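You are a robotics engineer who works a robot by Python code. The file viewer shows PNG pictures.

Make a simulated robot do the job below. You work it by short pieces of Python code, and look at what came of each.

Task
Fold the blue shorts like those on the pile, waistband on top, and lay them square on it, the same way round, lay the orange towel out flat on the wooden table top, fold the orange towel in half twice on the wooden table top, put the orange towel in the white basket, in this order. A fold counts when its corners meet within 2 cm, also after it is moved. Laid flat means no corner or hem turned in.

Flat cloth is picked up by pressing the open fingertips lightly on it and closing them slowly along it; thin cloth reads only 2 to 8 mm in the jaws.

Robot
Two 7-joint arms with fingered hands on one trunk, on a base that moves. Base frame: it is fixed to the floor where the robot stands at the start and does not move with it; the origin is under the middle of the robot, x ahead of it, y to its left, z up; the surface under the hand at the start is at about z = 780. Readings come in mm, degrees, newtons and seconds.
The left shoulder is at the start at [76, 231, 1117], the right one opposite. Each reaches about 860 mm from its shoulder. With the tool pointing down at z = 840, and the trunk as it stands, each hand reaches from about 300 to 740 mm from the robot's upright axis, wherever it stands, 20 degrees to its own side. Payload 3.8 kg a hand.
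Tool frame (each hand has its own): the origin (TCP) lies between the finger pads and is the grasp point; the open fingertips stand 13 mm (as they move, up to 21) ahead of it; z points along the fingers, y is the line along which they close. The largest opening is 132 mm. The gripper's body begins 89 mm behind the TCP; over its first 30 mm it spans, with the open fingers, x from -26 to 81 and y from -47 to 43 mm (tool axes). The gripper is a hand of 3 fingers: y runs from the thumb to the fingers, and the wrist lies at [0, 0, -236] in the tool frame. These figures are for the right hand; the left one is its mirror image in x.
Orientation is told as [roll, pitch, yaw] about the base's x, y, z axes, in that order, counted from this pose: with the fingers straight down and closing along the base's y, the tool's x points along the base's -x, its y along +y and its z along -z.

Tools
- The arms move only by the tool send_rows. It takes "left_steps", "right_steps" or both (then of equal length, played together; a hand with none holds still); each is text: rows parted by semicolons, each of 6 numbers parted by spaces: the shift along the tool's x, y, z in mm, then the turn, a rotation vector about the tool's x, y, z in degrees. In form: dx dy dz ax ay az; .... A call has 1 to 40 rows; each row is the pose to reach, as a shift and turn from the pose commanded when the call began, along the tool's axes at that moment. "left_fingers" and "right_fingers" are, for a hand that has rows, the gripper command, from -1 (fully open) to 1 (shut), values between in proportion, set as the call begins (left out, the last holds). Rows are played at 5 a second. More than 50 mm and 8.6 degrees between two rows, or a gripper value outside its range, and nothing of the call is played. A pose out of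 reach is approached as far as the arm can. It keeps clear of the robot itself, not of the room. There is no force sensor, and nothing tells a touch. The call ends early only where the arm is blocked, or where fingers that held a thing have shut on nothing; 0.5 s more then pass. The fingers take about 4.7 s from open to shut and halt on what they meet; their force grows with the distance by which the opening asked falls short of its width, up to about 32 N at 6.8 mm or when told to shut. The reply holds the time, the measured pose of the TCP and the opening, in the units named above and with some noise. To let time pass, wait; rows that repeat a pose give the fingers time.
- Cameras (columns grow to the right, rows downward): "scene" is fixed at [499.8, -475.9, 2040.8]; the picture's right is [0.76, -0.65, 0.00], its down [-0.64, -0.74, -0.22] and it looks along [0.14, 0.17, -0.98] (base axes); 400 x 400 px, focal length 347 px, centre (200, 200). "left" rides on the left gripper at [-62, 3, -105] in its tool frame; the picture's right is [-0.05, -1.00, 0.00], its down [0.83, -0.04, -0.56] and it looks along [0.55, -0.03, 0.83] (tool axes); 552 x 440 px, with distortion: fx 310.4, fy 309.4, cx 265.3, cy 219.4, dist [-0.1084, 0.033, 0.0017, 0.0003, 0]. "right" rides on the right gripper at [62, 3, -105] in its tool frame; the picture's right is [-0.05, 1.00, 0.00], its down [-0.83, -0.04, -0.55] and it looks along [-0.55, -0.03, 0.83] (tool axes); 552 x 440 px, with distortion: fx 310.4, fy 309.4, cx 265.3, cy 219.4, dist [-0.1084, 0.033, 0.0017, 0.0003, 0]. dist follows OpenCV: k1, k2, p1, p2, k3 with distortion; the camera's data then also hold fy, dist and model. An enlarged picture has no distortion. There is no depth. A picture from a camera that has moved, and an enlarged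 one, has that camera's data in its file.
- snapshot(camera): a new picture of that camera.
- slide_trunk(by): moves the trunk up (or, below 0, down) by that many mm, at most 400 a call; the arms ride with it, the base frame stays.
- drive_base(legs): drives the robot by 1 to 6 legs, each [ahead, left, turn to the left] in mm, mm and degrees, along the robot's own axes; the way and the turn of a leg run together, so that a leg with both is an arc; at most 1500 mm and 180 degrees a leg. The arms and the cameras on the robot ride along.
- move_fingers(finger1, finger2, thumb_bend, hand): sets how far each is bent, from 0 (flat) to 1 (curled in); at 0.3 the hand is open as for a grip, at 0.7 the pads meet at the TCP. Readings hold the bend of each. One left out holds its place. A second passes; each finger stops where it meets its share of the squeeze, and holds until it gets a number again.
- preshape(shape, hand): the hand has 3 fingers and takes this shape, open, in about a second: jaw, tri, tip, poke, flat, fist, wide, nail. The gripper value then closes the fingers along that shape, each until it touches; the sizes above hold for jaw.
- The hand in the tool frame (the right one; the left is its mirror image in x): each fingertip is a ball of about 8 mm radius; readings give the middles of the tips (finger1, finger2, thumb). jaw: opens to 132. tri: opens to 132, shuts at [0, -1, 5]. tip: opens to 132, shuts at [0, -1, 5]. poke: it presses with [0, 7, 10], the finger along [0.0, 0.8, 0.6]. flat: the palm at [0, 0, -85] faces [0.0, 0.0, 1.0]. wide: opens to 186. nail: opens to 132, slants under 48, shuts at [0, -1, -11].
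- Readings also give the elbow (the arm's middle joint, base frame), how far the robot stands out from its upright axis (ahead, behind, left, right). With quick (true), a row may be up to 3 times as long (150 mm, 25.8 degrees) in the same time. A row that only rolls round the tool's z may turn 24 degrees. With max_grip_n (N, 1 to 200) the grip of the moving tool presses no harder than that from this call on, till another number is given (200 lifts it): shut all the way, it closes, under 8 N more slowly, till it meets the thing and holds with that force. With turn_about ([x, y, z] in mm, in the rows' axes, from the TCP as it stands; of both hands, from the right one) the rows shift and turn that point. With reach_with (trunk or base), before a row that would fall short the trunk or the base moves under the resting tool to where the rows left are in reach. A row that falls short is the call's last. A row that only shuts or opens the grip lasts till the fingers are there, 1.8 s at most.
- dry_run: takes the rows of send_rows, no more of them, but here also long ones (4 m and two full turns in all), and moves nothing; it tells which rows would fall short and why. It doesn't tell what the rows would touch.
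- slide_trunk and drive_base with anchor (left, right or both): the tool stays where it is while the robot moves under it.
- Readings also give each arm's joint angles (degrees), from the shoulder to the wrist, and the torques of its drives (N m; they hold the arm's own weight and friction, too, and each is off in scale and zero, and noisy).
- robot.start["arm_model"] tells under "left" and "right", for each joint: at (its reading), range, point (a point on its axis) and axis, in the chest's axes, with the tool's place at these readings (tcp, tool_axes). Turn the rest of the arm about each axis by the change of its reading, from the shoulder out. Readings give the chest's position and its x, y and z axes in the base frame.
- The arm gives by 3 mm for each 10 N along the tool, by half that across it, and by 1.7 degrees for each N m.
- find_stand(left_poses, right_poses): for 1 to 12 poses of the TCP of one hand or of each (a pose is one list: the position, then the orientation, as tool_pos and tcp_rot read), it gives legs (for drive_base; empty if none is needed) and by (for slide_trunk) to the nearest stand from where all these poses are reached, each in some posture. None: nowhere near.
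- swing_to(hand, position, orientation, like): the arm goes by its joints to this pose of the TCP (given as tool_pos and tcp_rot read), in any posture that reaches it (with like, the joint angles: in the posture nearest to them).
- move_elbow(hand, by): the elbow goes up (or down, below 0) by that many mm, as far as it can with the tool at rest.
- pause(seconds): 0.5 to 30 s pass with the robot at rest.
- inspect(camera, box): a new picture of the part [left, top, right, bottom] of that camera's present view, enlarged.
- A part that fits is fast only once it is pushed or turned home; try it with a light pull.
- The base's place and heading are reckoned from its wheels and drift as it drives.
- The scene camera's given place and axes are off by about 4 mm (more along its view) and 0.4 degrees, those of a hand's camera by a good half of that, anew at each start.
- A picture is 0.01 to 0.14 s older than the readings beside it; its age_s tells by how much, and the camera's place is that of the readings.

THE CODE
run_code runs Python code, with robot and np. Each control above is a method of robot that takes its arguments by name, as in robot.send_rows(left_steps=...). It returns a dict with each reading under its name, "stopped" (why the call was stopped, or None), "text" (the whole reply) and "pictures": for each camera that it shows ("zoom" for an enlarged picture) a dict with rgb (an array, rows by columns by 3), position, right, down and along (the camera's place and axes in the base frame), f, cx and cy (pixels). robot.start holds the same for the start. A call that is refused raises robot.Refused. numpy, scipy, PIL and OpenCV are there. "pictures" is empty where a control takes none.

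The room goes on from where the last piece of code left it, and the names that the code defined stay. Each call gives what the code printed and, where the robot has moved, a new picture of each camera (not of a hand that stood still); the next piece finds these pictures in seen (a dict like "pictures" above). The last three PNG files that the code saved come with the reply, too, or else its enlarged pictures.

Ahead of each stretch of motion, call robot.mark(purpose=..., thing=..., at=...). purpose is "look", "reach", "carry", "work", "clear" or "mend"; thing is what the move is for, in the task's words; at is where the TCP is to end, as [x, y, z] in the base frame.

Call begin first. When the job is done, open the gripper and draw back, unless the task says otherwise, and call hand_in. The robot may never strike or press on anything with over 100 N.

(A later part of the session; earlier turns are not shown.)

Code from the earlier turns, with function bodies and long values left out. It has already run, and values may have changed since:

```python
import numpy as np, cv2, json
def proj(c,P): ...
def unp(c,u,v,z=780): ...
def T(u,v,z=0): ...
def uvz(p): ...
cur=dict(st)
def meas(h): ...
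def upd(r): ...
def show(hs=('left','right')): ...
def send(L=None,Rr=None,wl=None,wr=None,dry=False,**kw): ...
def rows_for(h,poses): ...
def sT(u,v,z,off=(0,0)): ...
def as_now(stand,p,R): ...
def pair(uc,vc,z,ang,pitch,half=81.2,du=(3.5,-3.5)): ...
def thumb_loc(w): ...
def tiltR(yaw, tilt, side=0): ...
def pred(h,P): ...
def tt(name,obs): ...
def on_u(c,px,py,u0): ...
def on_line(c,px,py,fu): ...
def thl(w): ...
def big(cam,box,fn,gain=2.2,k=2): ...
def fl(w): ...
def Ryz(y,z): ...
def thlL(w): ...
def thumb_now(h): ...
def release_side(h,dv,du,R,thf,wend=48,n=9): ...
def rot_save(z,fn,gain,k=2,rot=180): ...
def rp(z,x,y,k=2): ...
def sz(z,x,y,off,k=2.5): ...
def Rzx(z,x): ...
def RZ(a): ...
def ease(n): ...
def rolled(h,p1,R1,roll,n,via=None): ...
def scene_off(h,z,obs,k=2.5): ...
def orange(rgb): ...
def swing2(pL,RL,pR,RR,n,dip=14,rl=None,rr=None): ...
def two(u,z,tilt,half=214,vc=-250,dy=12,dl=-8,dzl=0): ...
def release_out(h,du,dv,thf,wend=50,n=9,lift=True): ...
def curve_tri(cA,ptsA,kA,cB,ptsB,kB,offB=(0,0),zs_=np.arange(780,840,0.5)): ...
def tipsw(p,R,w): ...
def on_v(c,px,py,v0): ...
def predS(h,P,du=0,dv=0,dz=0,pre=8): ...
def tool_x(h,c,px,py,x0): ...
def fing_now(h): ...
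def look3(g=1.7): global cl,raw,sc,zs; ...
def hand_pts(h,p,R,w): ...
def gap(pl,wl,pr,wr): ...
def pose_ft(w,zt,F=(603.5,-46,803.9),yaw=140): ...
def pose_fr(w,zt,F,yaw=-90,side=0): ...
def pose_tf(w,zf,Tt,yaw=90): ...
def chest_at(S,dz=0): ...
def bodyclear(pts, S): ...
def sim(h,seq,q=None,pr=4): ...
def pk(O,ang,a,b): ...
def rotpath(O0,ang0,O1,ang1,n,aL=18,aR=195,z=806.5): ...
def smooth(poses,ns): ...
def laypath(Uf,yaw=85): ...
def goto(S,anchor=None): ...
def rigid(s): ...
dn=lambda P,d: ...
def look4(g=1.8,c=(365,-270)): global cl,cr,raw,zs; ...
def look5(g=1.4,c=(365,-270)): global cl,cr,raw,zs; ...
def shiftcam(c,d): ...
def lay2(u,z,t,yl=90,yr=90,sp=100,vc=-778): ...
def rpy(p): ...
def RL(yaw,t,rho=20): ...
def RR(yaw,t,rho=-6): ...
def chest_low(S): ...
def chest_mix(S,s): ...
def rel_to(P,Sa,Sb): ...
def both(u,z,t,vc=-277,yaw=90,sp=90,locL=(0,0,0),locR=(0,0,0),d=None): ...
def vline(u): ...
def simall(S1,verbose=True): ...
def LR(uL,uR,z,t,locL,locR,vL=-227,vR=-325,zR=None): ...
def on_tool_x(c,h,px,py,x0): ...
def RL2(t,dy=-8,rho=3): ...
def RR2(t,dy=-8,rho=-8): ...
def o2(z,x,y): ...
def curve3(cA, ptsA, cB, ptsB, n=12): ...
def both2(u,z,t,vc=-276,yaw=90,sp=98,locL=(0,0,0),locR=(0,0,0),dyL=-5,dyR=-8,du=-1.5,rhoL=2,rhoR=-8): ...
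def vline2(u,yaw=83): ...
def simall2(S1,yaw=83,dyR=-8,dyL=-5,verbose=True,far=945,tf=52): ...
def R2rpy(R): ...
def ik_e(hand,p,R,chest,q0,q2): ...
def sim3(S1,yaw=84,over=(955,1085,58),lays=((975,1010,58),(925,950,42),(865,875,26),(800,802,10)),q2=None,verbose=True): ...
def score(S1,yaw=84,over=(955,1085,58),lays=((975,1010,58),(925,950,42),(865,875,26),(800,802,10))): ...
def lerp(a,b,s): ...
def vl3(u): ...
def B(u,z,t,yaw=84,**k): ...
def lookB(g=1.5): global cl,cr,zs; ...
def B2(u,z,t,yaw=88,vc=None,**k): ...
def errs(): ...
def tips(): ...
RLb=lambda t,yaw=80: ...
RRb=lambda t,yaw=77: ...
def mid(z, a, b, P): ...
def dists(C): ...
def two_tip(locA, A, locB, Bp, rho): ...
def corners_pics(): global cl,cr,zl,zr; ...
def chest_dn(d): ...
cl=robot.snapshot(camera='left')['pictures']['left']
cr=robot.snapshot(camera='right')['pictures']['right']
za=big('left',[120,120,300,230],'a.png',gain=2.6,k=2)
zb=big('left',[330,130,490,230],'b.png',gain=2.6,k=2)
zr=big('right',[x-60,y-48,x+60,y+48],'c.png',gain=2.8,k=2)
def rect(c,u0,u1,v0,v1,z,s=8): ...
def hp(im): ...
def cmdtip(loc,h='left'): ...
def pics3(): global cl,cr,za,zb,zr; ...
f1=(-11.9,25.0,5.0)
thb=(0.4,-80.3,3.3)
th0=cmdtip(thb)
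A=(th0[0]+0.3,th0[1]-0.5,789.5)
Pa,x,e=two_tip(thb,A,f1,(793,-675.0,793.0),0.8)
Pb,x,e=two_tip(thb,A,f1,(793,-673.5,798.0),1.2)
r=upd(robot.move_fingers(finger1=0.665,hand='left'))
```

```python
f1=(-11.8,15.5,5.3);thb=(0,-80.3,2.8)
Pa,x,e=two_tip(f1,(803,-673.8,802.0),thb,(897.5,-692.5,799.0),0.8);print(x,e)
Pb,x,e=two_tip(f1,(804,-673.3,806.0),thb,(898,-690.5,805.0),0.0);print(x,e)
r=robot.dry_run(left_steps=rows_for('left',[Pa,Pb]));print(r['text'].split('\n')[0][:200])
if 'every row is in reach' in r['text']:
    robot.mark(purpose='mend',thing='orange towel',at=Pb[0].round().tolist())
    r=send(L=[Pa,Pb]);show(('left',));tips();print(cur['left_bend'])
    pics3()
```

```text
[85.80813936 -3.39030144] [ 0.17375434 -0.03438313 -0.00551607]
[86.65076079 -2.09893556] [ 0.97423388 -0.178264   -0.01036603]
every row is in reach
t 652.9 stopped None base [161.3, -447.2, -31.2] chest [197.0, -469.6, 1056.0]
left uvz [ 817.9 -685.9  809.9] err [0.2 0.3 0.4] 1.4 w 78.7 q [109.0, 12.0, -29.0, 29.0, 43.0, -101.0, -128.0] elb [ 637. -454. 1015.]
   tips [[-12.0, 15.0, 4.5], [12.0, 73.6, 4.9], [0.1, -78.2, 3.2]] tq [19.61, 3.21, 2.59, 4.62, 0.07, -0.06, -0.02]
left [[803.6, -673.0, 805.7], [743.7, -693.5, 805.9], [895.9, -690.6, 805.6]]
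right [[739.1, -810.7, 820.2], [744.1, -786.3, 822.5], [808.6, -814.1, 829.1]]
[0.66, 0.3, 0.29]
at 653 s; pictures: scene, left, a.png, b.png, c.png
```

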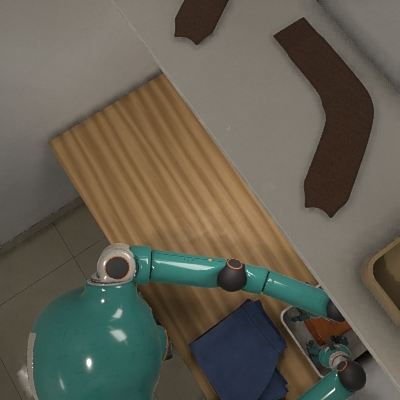

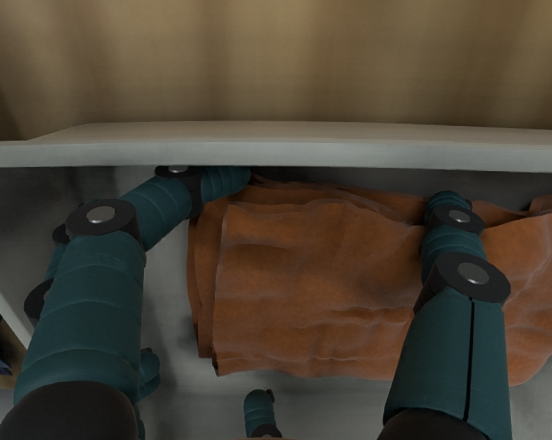

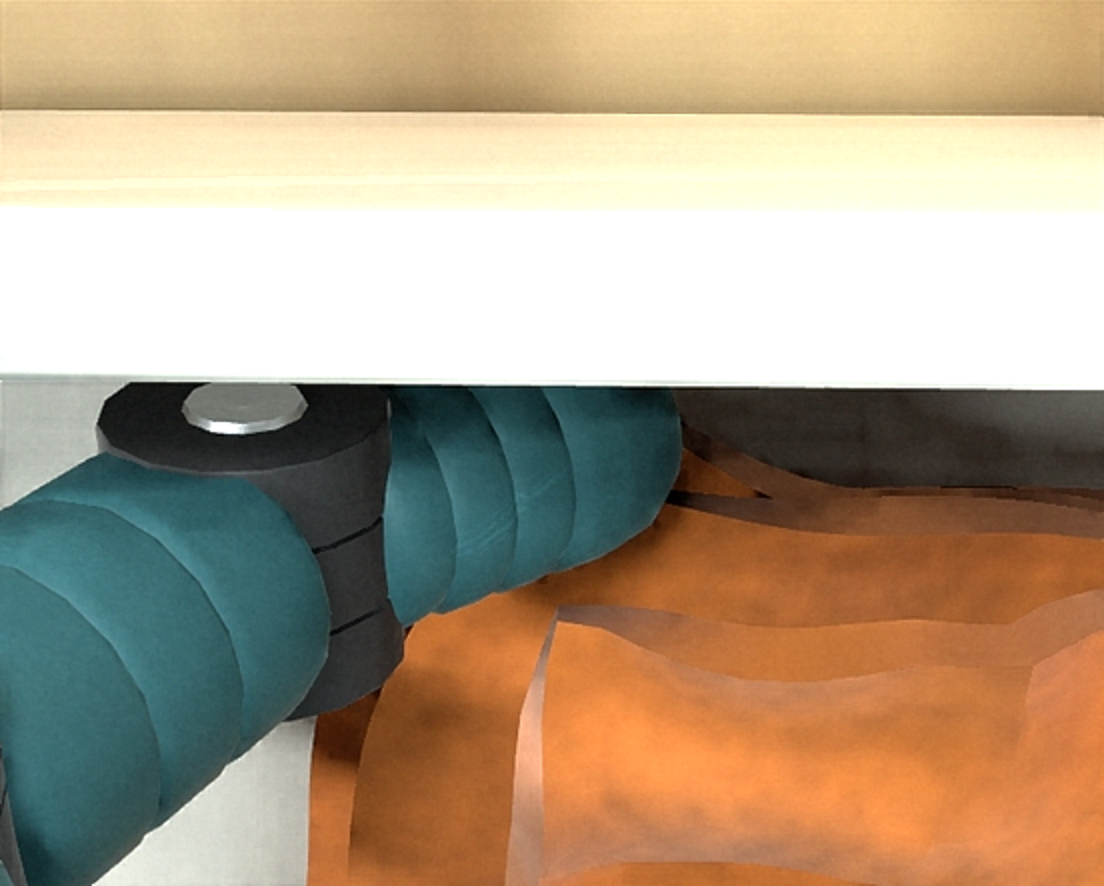

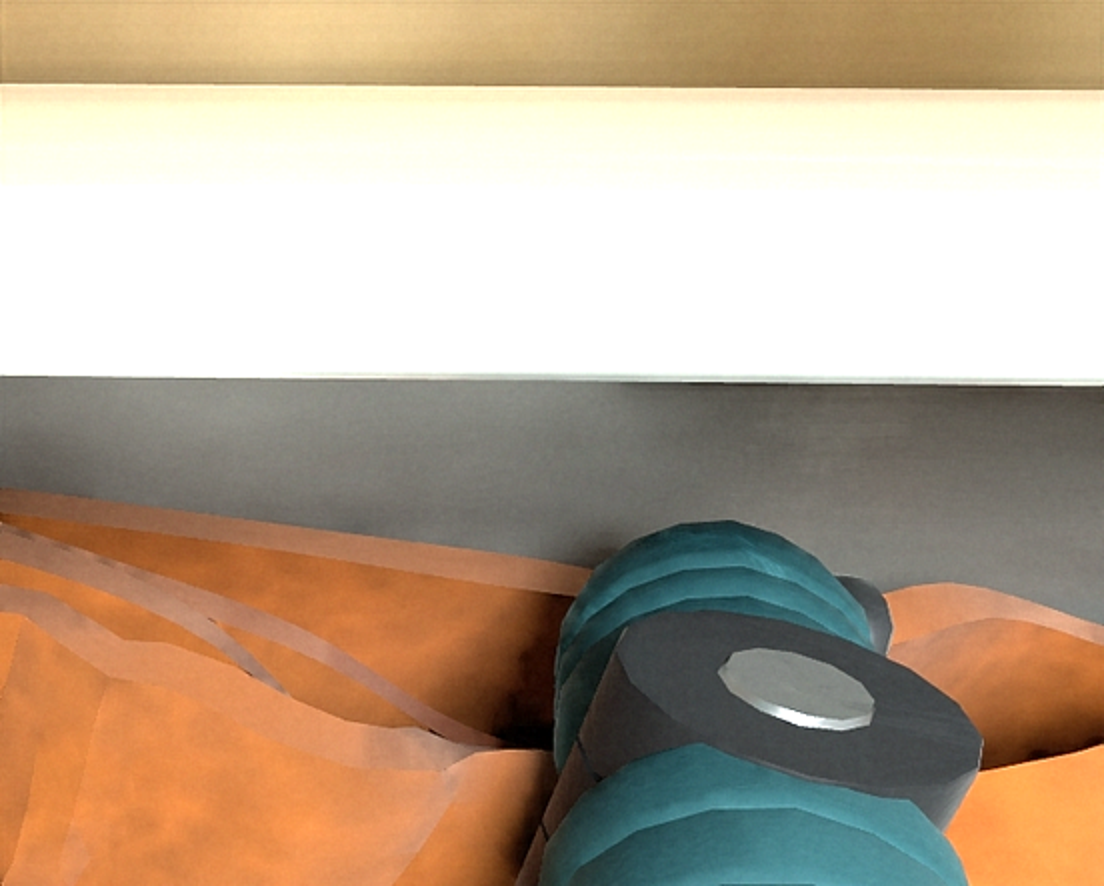

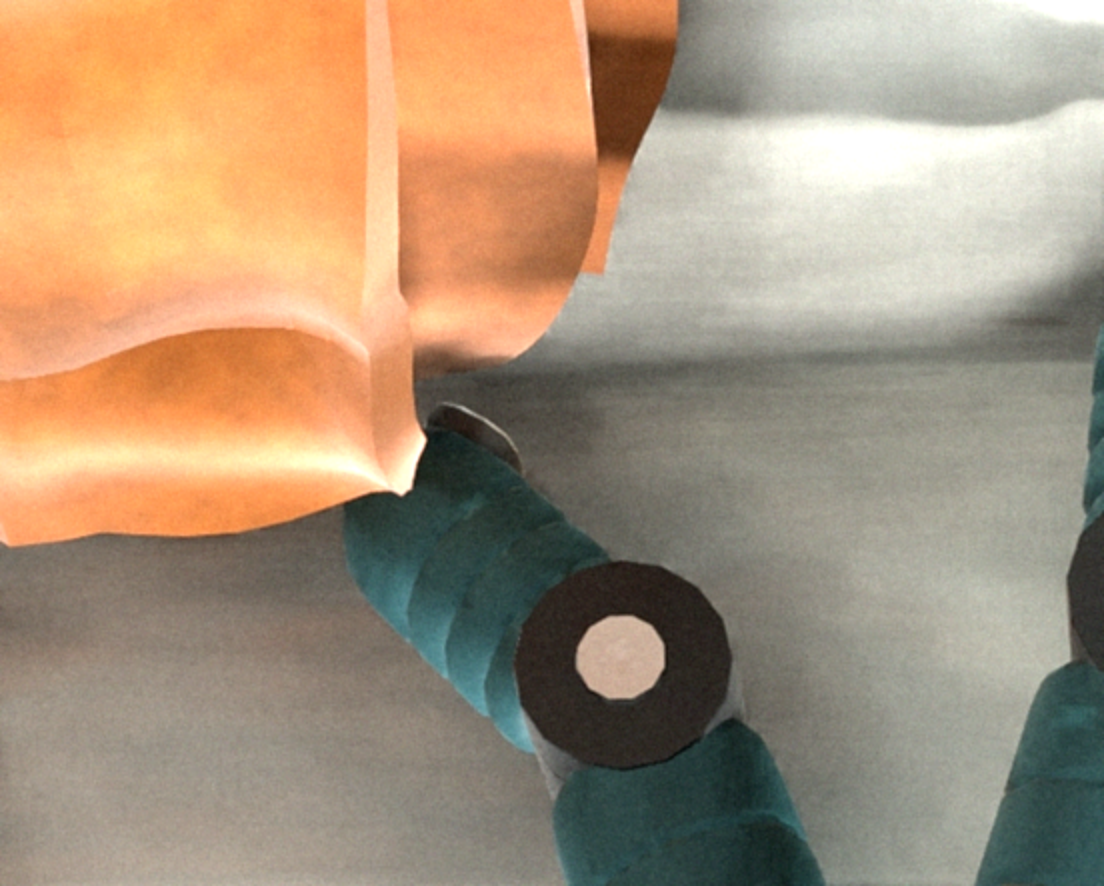

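```python
z2=big('left',[230,170,290,208],'a.png',gain=6,k=2)
for z in (786,788,790):print('L2',z,[uvz(unp(za,x/2,y/2,z)).round(1).tolist() for x,y in [(683,447),(720,472),(760,494)]])
for z in (792,794,797):print('L3 edge top',z,[uvz(unp(za,x/2,y/2,z)).round(1).tolist() for x,y in [(668,503),(740,520),(820,532)]])
print('L1',uvz(unp(zr,603/2,273/2,784)).round(1))
for z in (786.5,):print('L1 edge top',z,[uvz(unp(zb,x/2,y/2,z)).round(1).tolist() for x,y in [(10,516),(200,540),(400,572),(570,597)]])
tt('L4',[o2(za,558,615),o2(zr,402,494)])
```

```text
L2 786 [[810.2, -684.3, 786.0], [813.0, -686.4, 786.0], [816.0, -688.3, 786.0]]
L2 788 [[810.4, -683.4, 788.0], [813.1, -685.5, 788.0], [816.1, -687.3, 788.0]]
L2 790 [[810.5, -682.5, 790.0], [813.2, -684.5, 790.0], [816.1, -686.3, 790.0]]
L3 edge top 792 [[809.4, -686.0, 792.0], [814.7, -687.4, 792.0], [820.6, -688.4, 792.0]]
L3 edge top 794 [[809.6, -685.0, 794.0], [814.7, -686.4, 794.0], [820.6, -687.4, 794.0]]
L3 edge top 797 [[809.8, -683.5, 797.0], [814.9, -684.9, 797.0], [820.5, -685.8, 797.0]]
L1 [ 786.8 -681.2  784. ]
L1 edge top 786.5 [[852.6, -691.1, 786.5], [866.8, -693.1, 786.5], [882.1, -695.8, 786.5], [895.2, -697.9, 786.5]]
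L4 [ 802.3 -686.6  807.1] [0.6 0.6]
at 653 s; pictures: a.png
```

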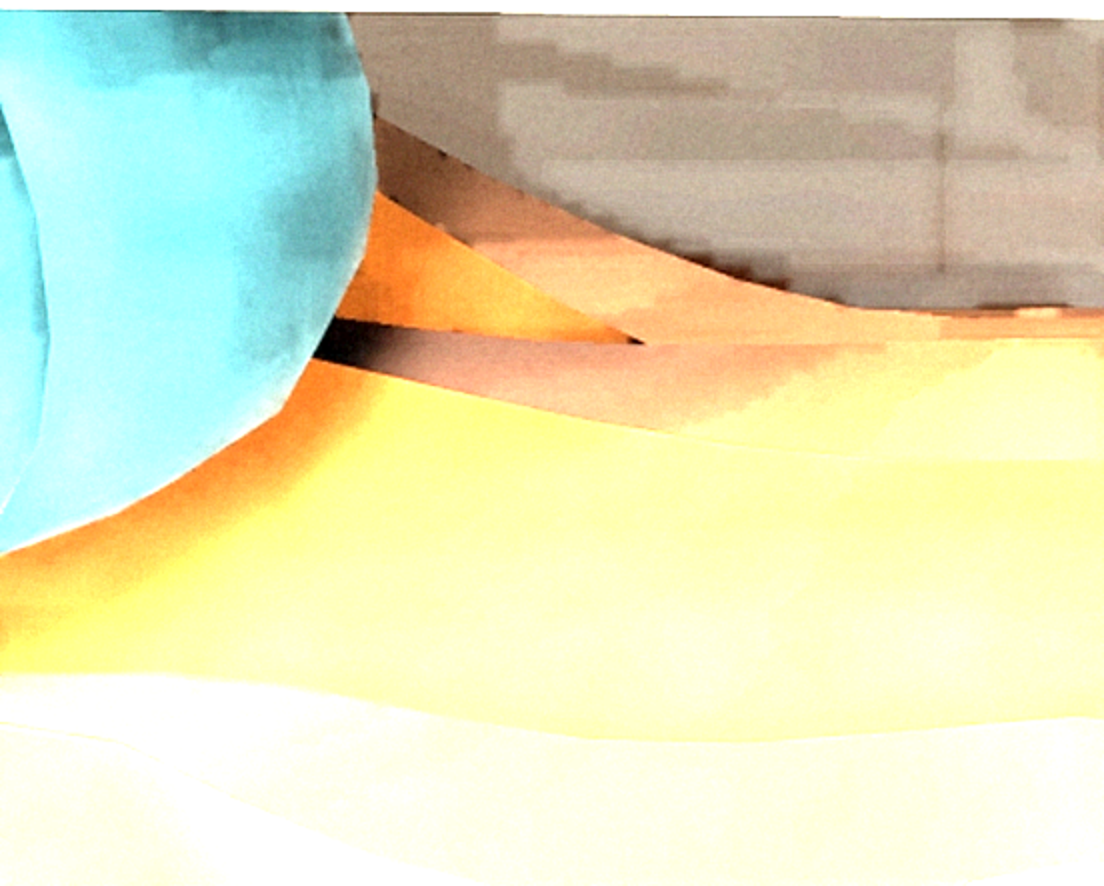

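```python
robot.mark(purpose='mend',thing='orange towel',at=T(818,-691,797).round().tolist())
r=upd(robot.move_fingers(finger1=0.695,hand='left'));print(cur['left_fingertips'],cur['left_bend']);tips()
f1=(-11.8,9.0,4.9);thb=(0,-79.5,3.0)
Pa,x,e=two_tip(f1,(809.7,-677.6,805.0),thb,(897,-692.5,803.0),0.5);print(x,e)
Pb,x,e=two_tip(f1,(809.7,-677.6,801.0),thb,(897,-694.0,800.0),0.5);print(x,e)
Pc,x,e=two_tip(f1,(809.7,-677.6,797.5),thb,(897,-694.5,797.0),0.5);print(x,e)
r=robot.dry_run(left_steps=rows_for('left',[Pa,Pb,Pc]));print(r['text'].split('\n')[0][:200])
if 'every row is in reach' in r['text']:
    r=send(L=[Pa,Pb,Pc]);show(('left',));tips();print(cur['left_bend'])
    pics3()
```

```text
[[-12.0, 10.2, 5.0], [12.0, 73.6, 4.9], [0.1, -78.2, 3.2]] [0.69, 0.3, 0.29]
left [[808.5, -673.3, 805.2], [743.8, -693.5, 806.2], [896.0, -690.6, 805.6]]
right [[739.2, -810.6, 819.5], [744.2, -786.2, 821.8], [808.7, -814.0, 828.4]]
[87.8981604  -2.60157583] [ 0.70800666 -0.12083958 -0.01621956]
[86.94290779 -1.94716391] [ 0.46258593 -0.08690045 -0.00529811]
[86.62590888 -1.62148834] [ 0.37430334 -0.07245962 -0.00214439]
every row is in reach
t 655.0 stopped None base [161.4, -447.2, -31.2] chest [197.1, -469.5, 1056.0]
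left uvz [ 817.3 -689.3  801.4] err [0.5 0.8 0.4] 1.0 w 74.1 q [108.0, 11.0, -29.0, 29.0, 43.0, -100.0, -127.0] elb [ 637. -454. 1011.]
   tips [[-12.0, 10.2, 5.0], [12.0, 73.6, 4.9], [0.1, -78.2, 3.2]] tq [18.31, 2.43, 2.1, 4.93, -0.02, 0.09, 0.03]
left [[807.7, -676.8, 796.4], [743.1, -697.5, 797.5], [895.3, -693.5, 797.2]]
right [[739.2, -810.6, 819.5], [744.2, -786.2, 821.8], [808.7, -814.0, 828.4]]
[0.69, 0.3, 0.29]
at 655 s; pictures: scene, left, a.png, b.png, c.png
```

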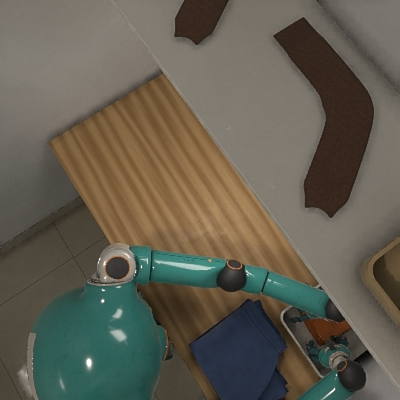

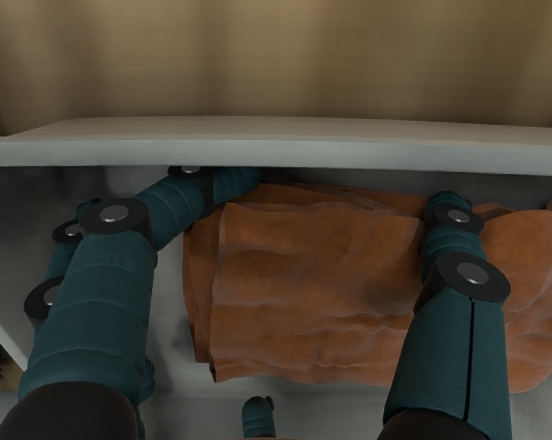

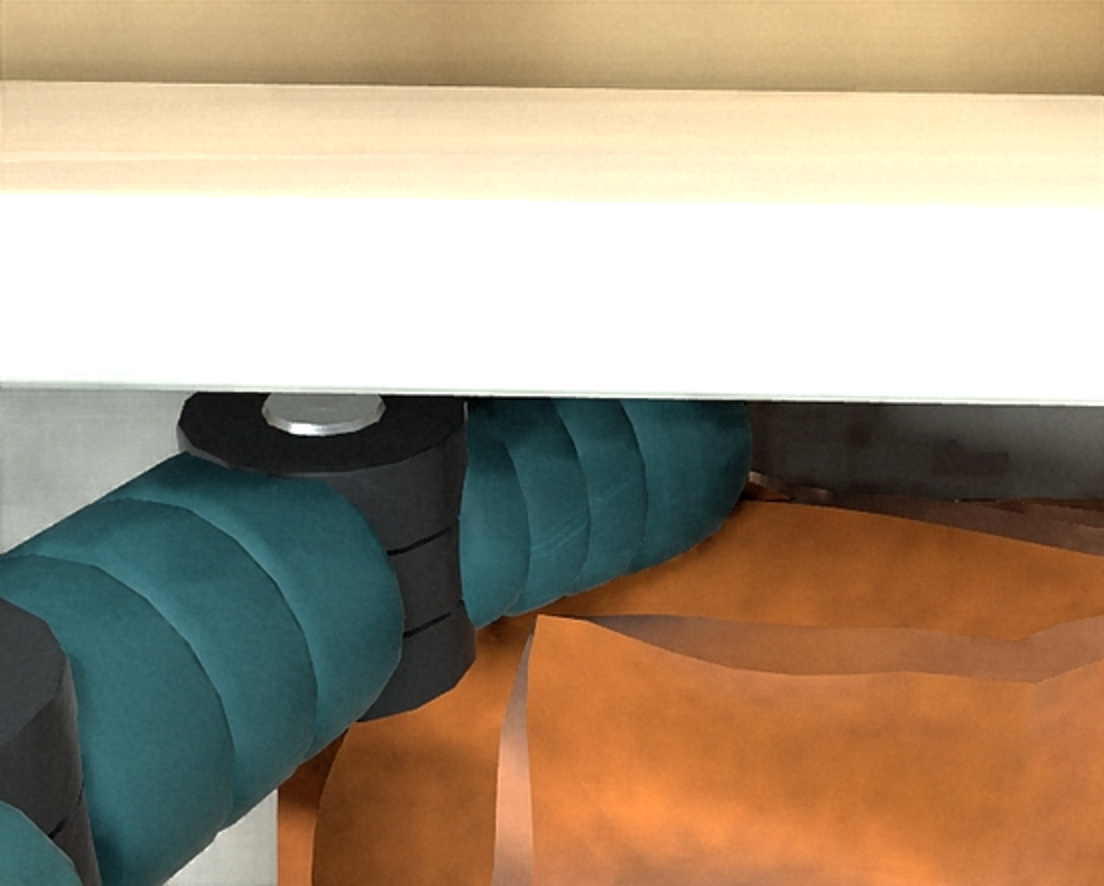

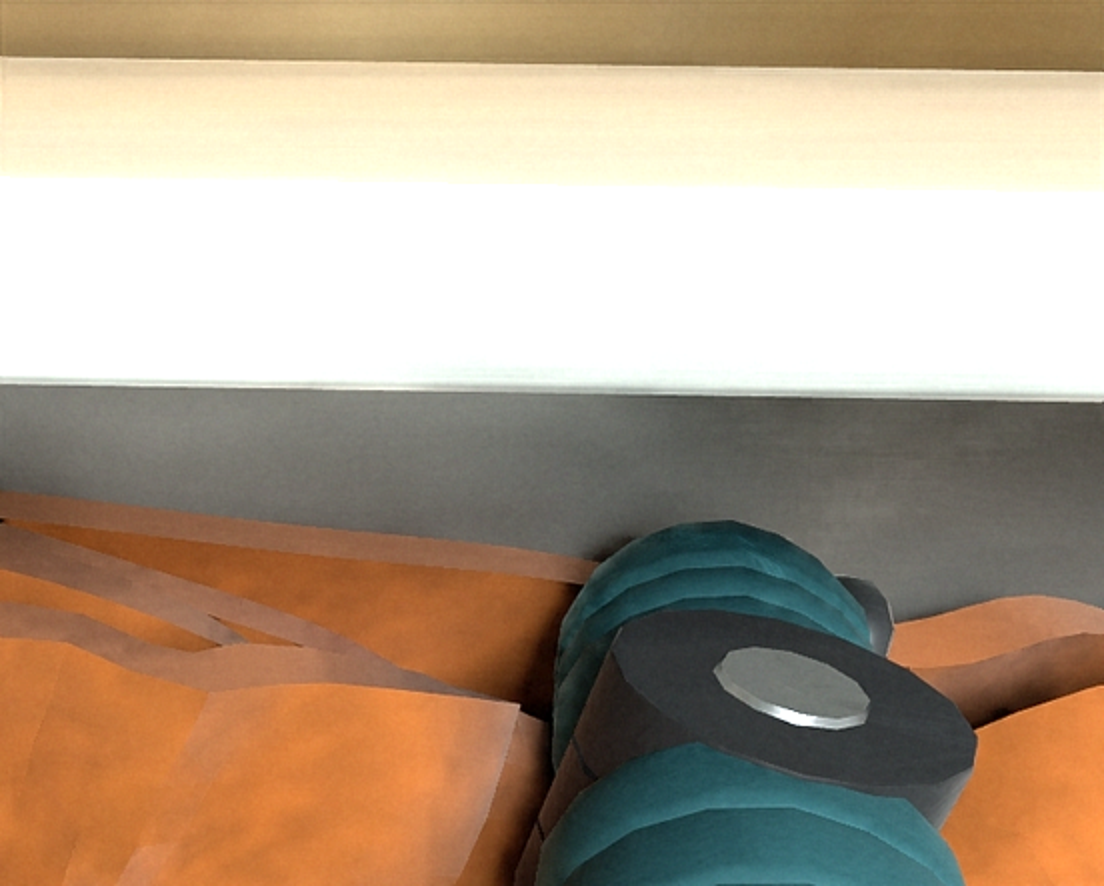

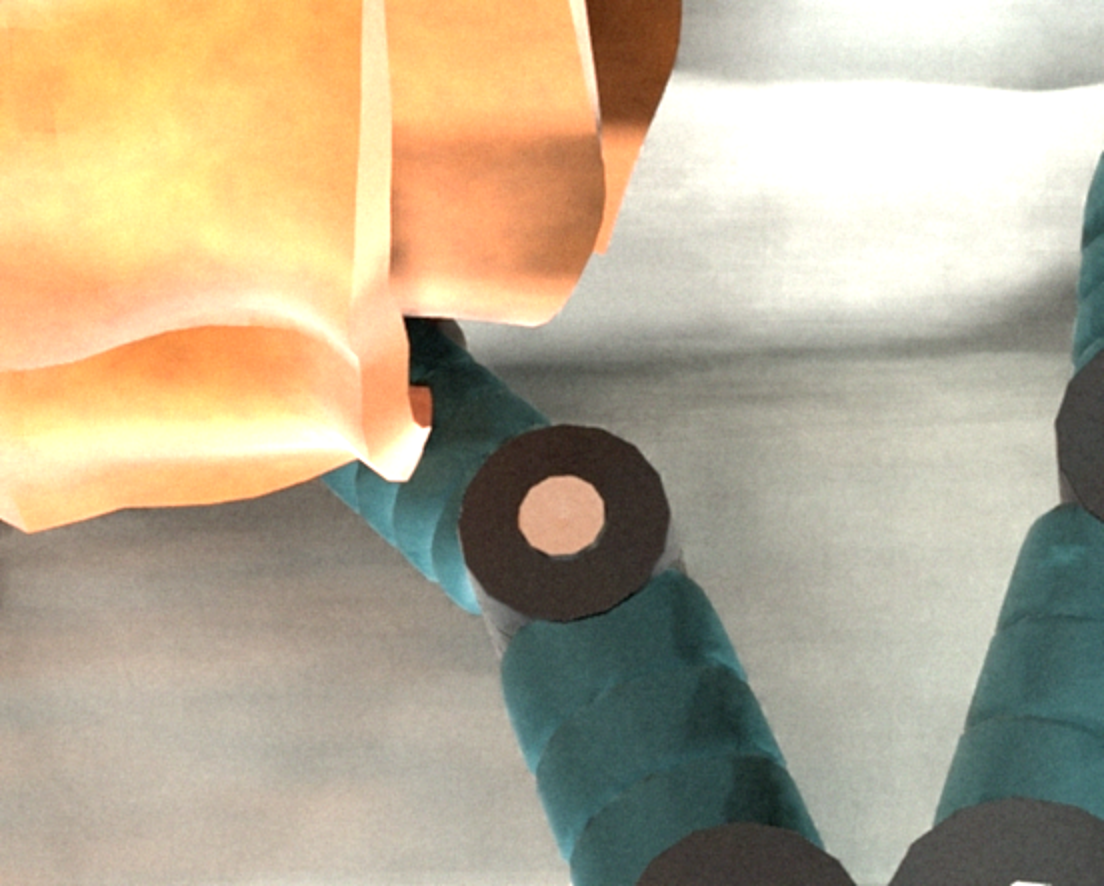

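```python
f1=(-12.0,10.2,5.0);thb=(0.1,-78.2,3.2)
print(cmdtip(f1),cmdtip(thb))
Pa,x,e=two_tip(f1,(809.0,-678.3,795.0),thb,(896.5,-694.8,794.5),0.5);print(x,e)
Pb,x,e=two_tip(f1,(808.7,-678.0,791.0),thb,(896.2,-694.3,791.0),0.5);print(x,e)
Pc,x,e=two_tip(f1,(808.2,-677.5,787.3),thb,(895.8,-693.6,788.0),0.5);print(x,e)
r=robot.dry_run(left_steps=rows_for('left',[Pa,Pb,Pc]));print(r['text'].split('\n')[0][:200])
if 'every row is in reach' in r['text']:
    robot.mark(purpose='mend',thing='orange towel',at=Pc[0].round().tolist())
    r=send(L=[Pa,Pb,Pc]);show(('left',));tips();print(cmdtip(f1),cmdtip(thb))
    pics3()
```

```text
[ 808.51140507 -677.33045831  797.43225508] [ 896.06546386 -694.59721233  796.8356011 ]
[87.10319088 -1.55957993] [ 0.19544623 -0.03685557 -0.00111694]
[87.22958464 -1.23485853] [ 2.33131289e-01 -4.34290846e-02 -2.13731255e-10]
[87.36808898 -0.78038114] [ 0.16960411 -0.03117154  0.00135555]
every row is in reach
t 655.9 stopped None base [161.3, -447.1, -31.2] chest [196.5, -468.4, 1056.1]
left uvz [ 816.7 -690.7  796.6] err [ 0.1 -0.6  5.5] 1.5 w 73.6 q [106.0, 12.0, -29.0, 33.0, 42.0, -99.0, -126.0] elb [ 638. -449. 1001.]
   tips [[-12.4, 9.6, 4.2], [12.0, 73.6, 4.9], [0.1, -79.1, 2.7]] tq [13.77, 2.61, 1.04, 3.1, -0.29, 0.17, 0.08]
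left [[807.8, -677.9, 792.1], [742.7, -699.1, 790.9], [895.8, -694.7, 794.9]]
right [[738.8, -810.1, 820.1], [743.8, -785.7, 822.4], [808.3, -813.6, 829.0]]
[ 808.2 -677.5  787.3] [ 895.96960411 -693.63117154  788.00135555]
at 656 s; pictures: scene, left, a.png, b.png, c.png
```

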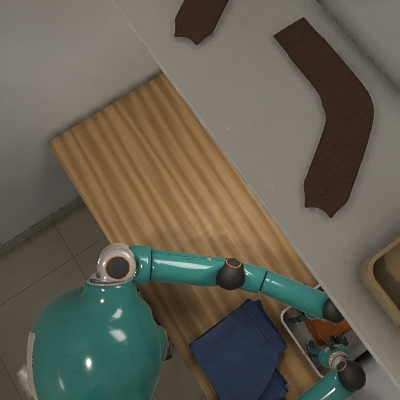

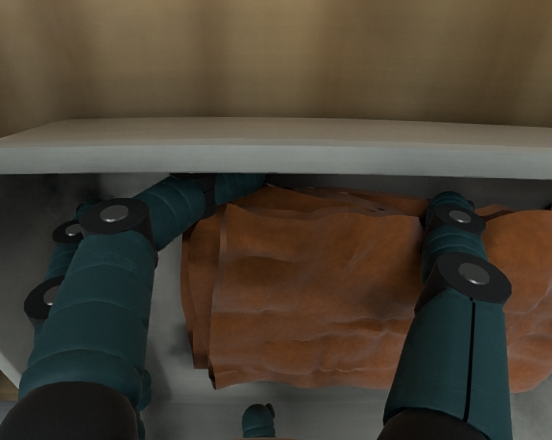

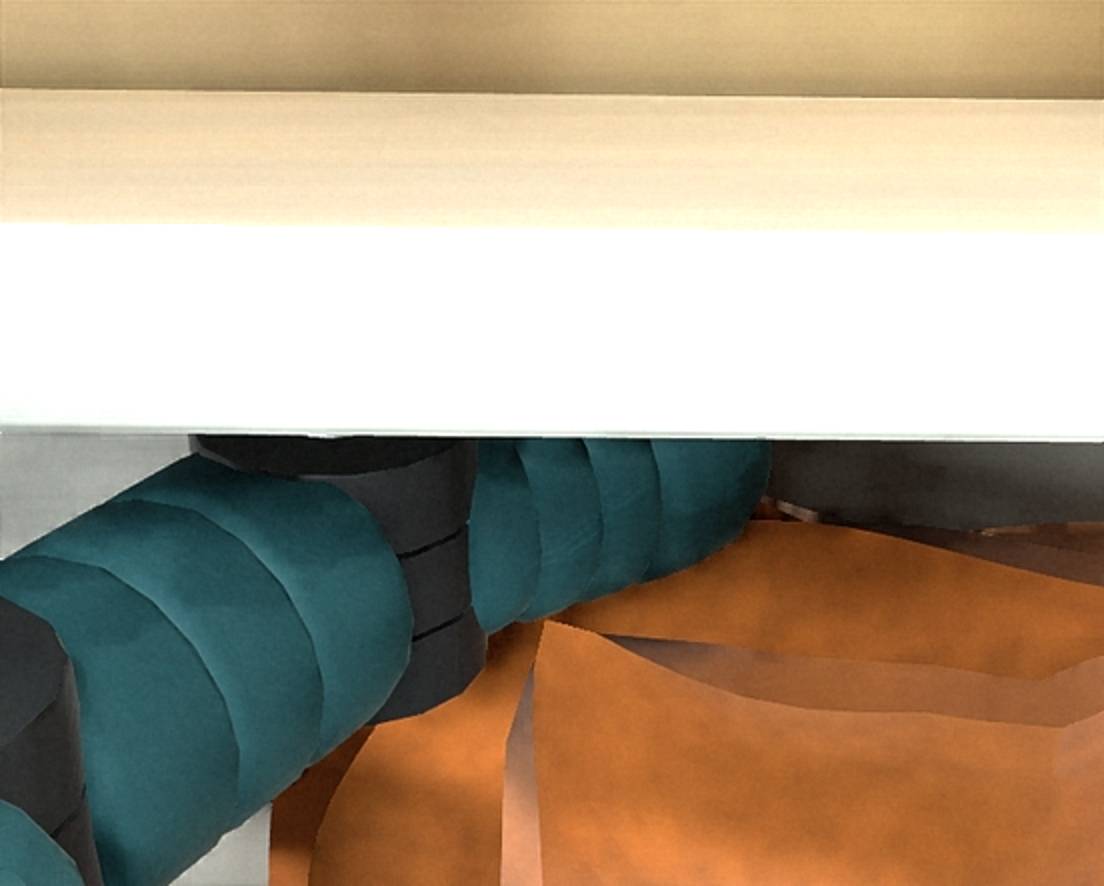

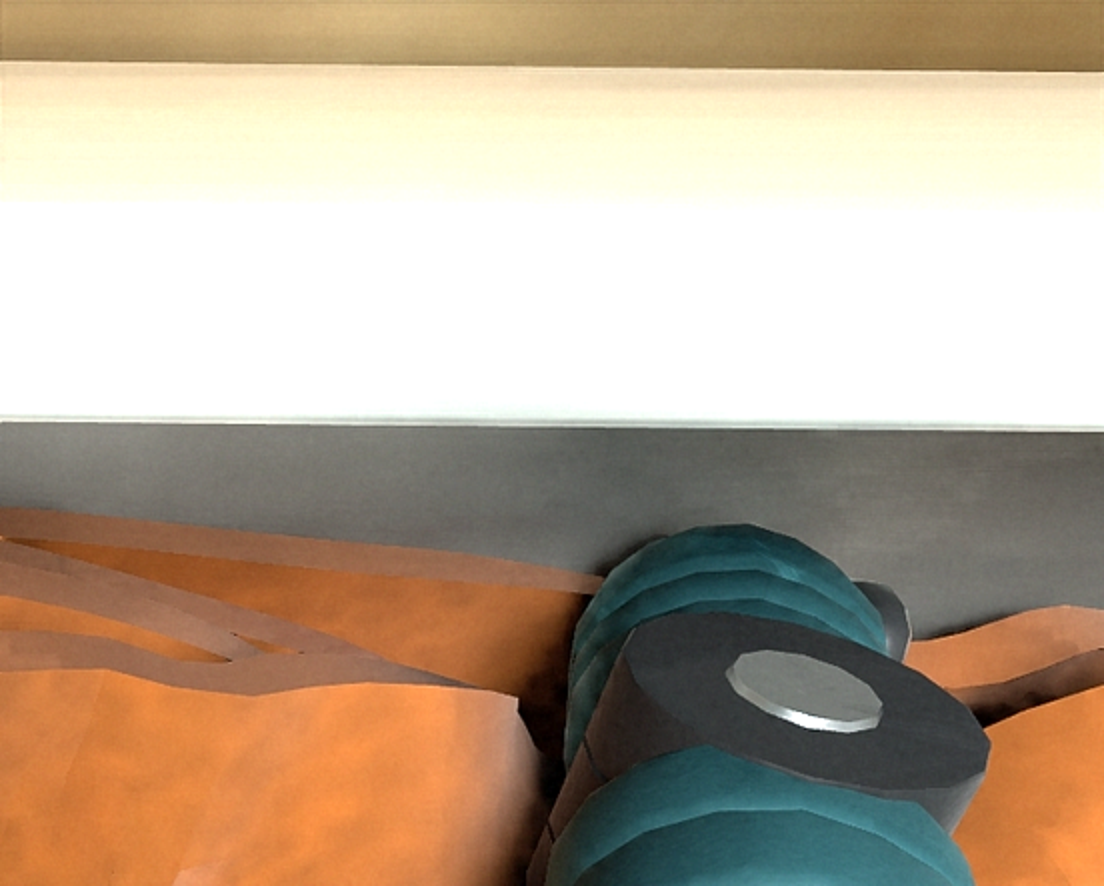

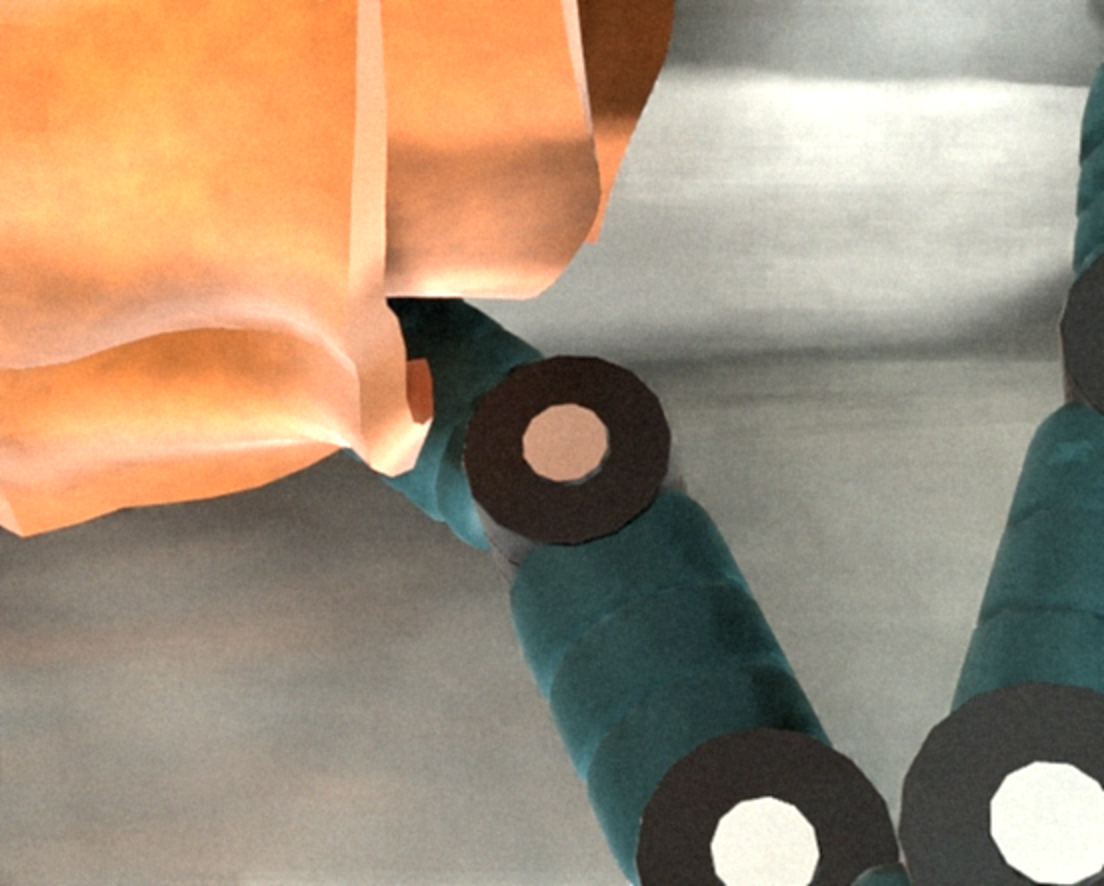

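```python
z2=big('left',[245,185,295,217],'a.png',gain=6,k=2)
for z in (785,787,789):print('L2',z,[uvz(unp(za,x/2,y/2,z)).round(1).tolist() for x,y in [(768,507),(810,523)]])
for z in (790,792,794):print('L3 edge top',z,[uvz(unp(za,x/2,y/2,z)).round(1).tolist() for x,y in [(752,520),(820,524),(900,535)]])
p,R=meas('left');print('ball px',2*np.array(proj(za,p+R@np.array(cur['left_fingertips'][0]))))
print(uvz(cl['position']))
x,y=proj(cr,T(743,-699,790));z3=big('right',[x-40,y-32,x+40,y+32],'b.png',gain=2.4,k=2)
```

```text
L2 785 [[815.7, -688.2, 785.0], [818.6, -689.4, 785.0]]
L2 787 [[815.6, -687.1, 787.0], [818.5, -688.3, 787.0]]
L2 789 [[815.6, -686.0, 789.0], [818.5, -687.3, 789.0]]
L3 edge top 790 [[814.5, -686.5, 790.0], [819.1, -686.8, 790.0], [824.5, -687.6, 790.0]]
L3 edge top 792 [[814.5, -685.4, 792.0], [819.0, -685.7, 792.0], [824.3, -686.5, 792.0]]
L3 edge top 794 [[814.5, -684.3, 794.0], [818.9, -684.6, 794.0], [824.1, -685.4, 794.0]]
ball px [645.44023464 416.3285014 ]
[ 814.41768235 -627.03597878  900.        ]
at 656 s; pictures: a.png, b.png
```

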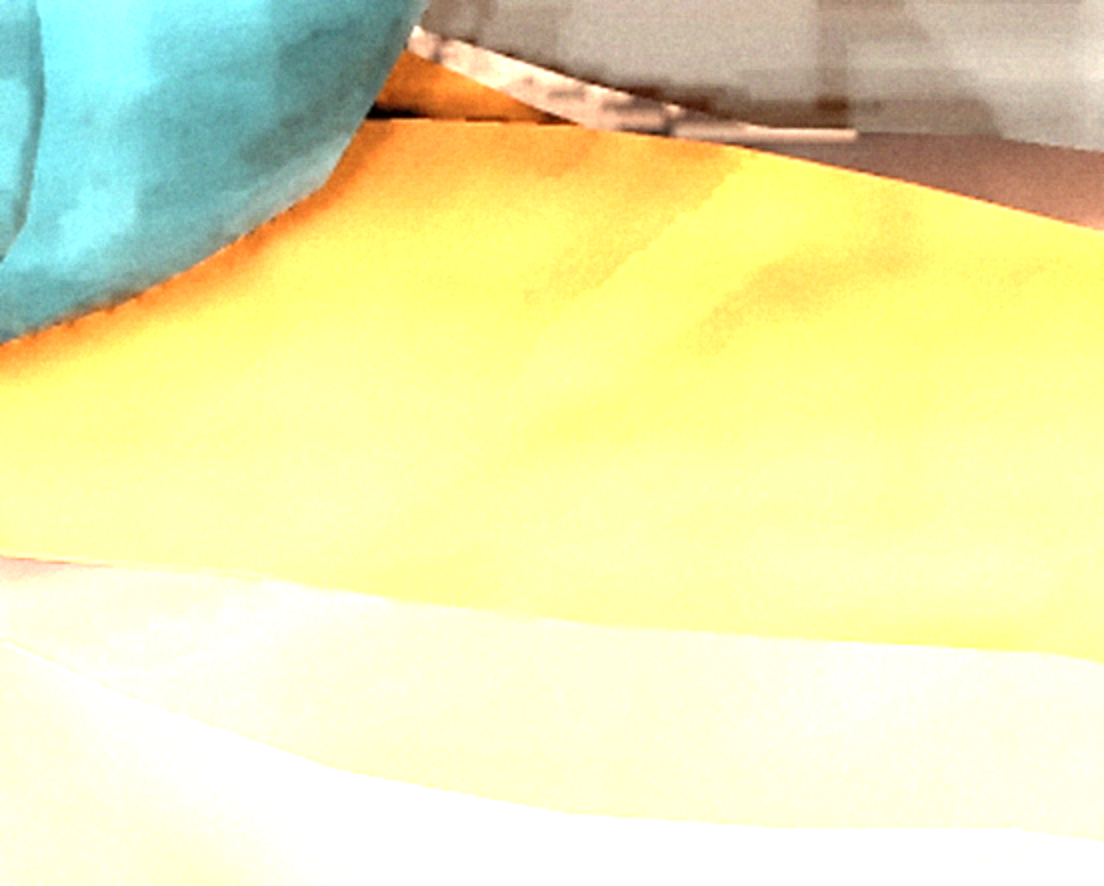

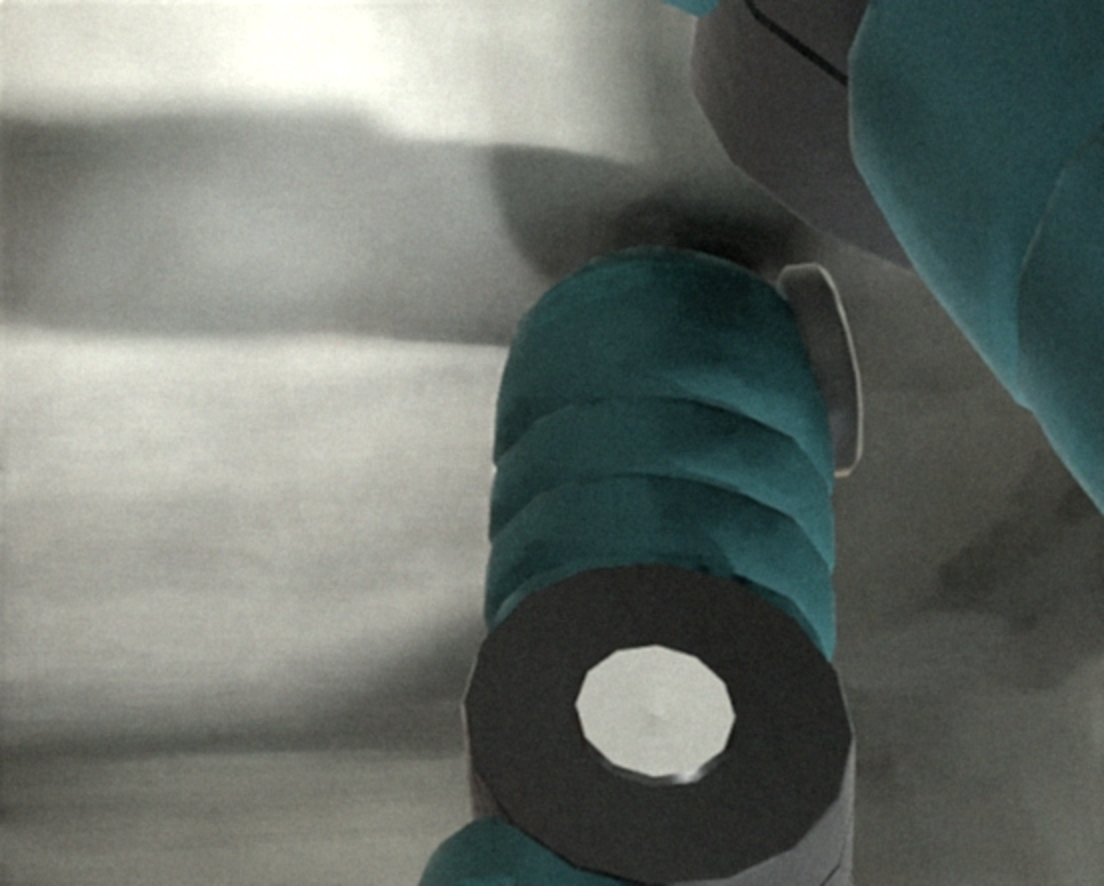

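```python
robot.mark(purpose='mend',thing='orange towel',at=Pc[0].round().tolist())
r=upd(robot.move_fingers(finger1=0.59,hand='left'));print(r['stopped']);show(('left',));tips();print(cur['left_bend'])
pics3()
```

```text
None
t 657.1 stopped None base [161.4, -447.2, -31.2] chest [196.8, -468.9, 1055.9]
left uvz [ 818.3 -690.7  795.3] err [ 1.7 -0.6  4.2] 1.8 w 82.4 q [106.0, 11.0, -29.0, 32.0, 42.0, -99.0, -125.0] elb [ 637. -450. 1001.]
   tips [[-11.8, 18.3, 3.9], [12.4, 74.0, 5.5], [0.1, -79.1, 2.7]] tq [14.22, 1.14, 1.93, 3.3, 0.36, -0.31, 0.03]
left [[800.7, -678.2, 791.0], [744.0, -699.9, 788.6], [897.4, -694.3, 794.0]]
right [[739.2, -810.4, 819.8], [744.2, -786.0, 822.1], [808.7, -813.8, 828.7]]
[0.65, 0.29, 0.31]
at 657 s; pictures: scene, left, a.png, b.png, c.png
```

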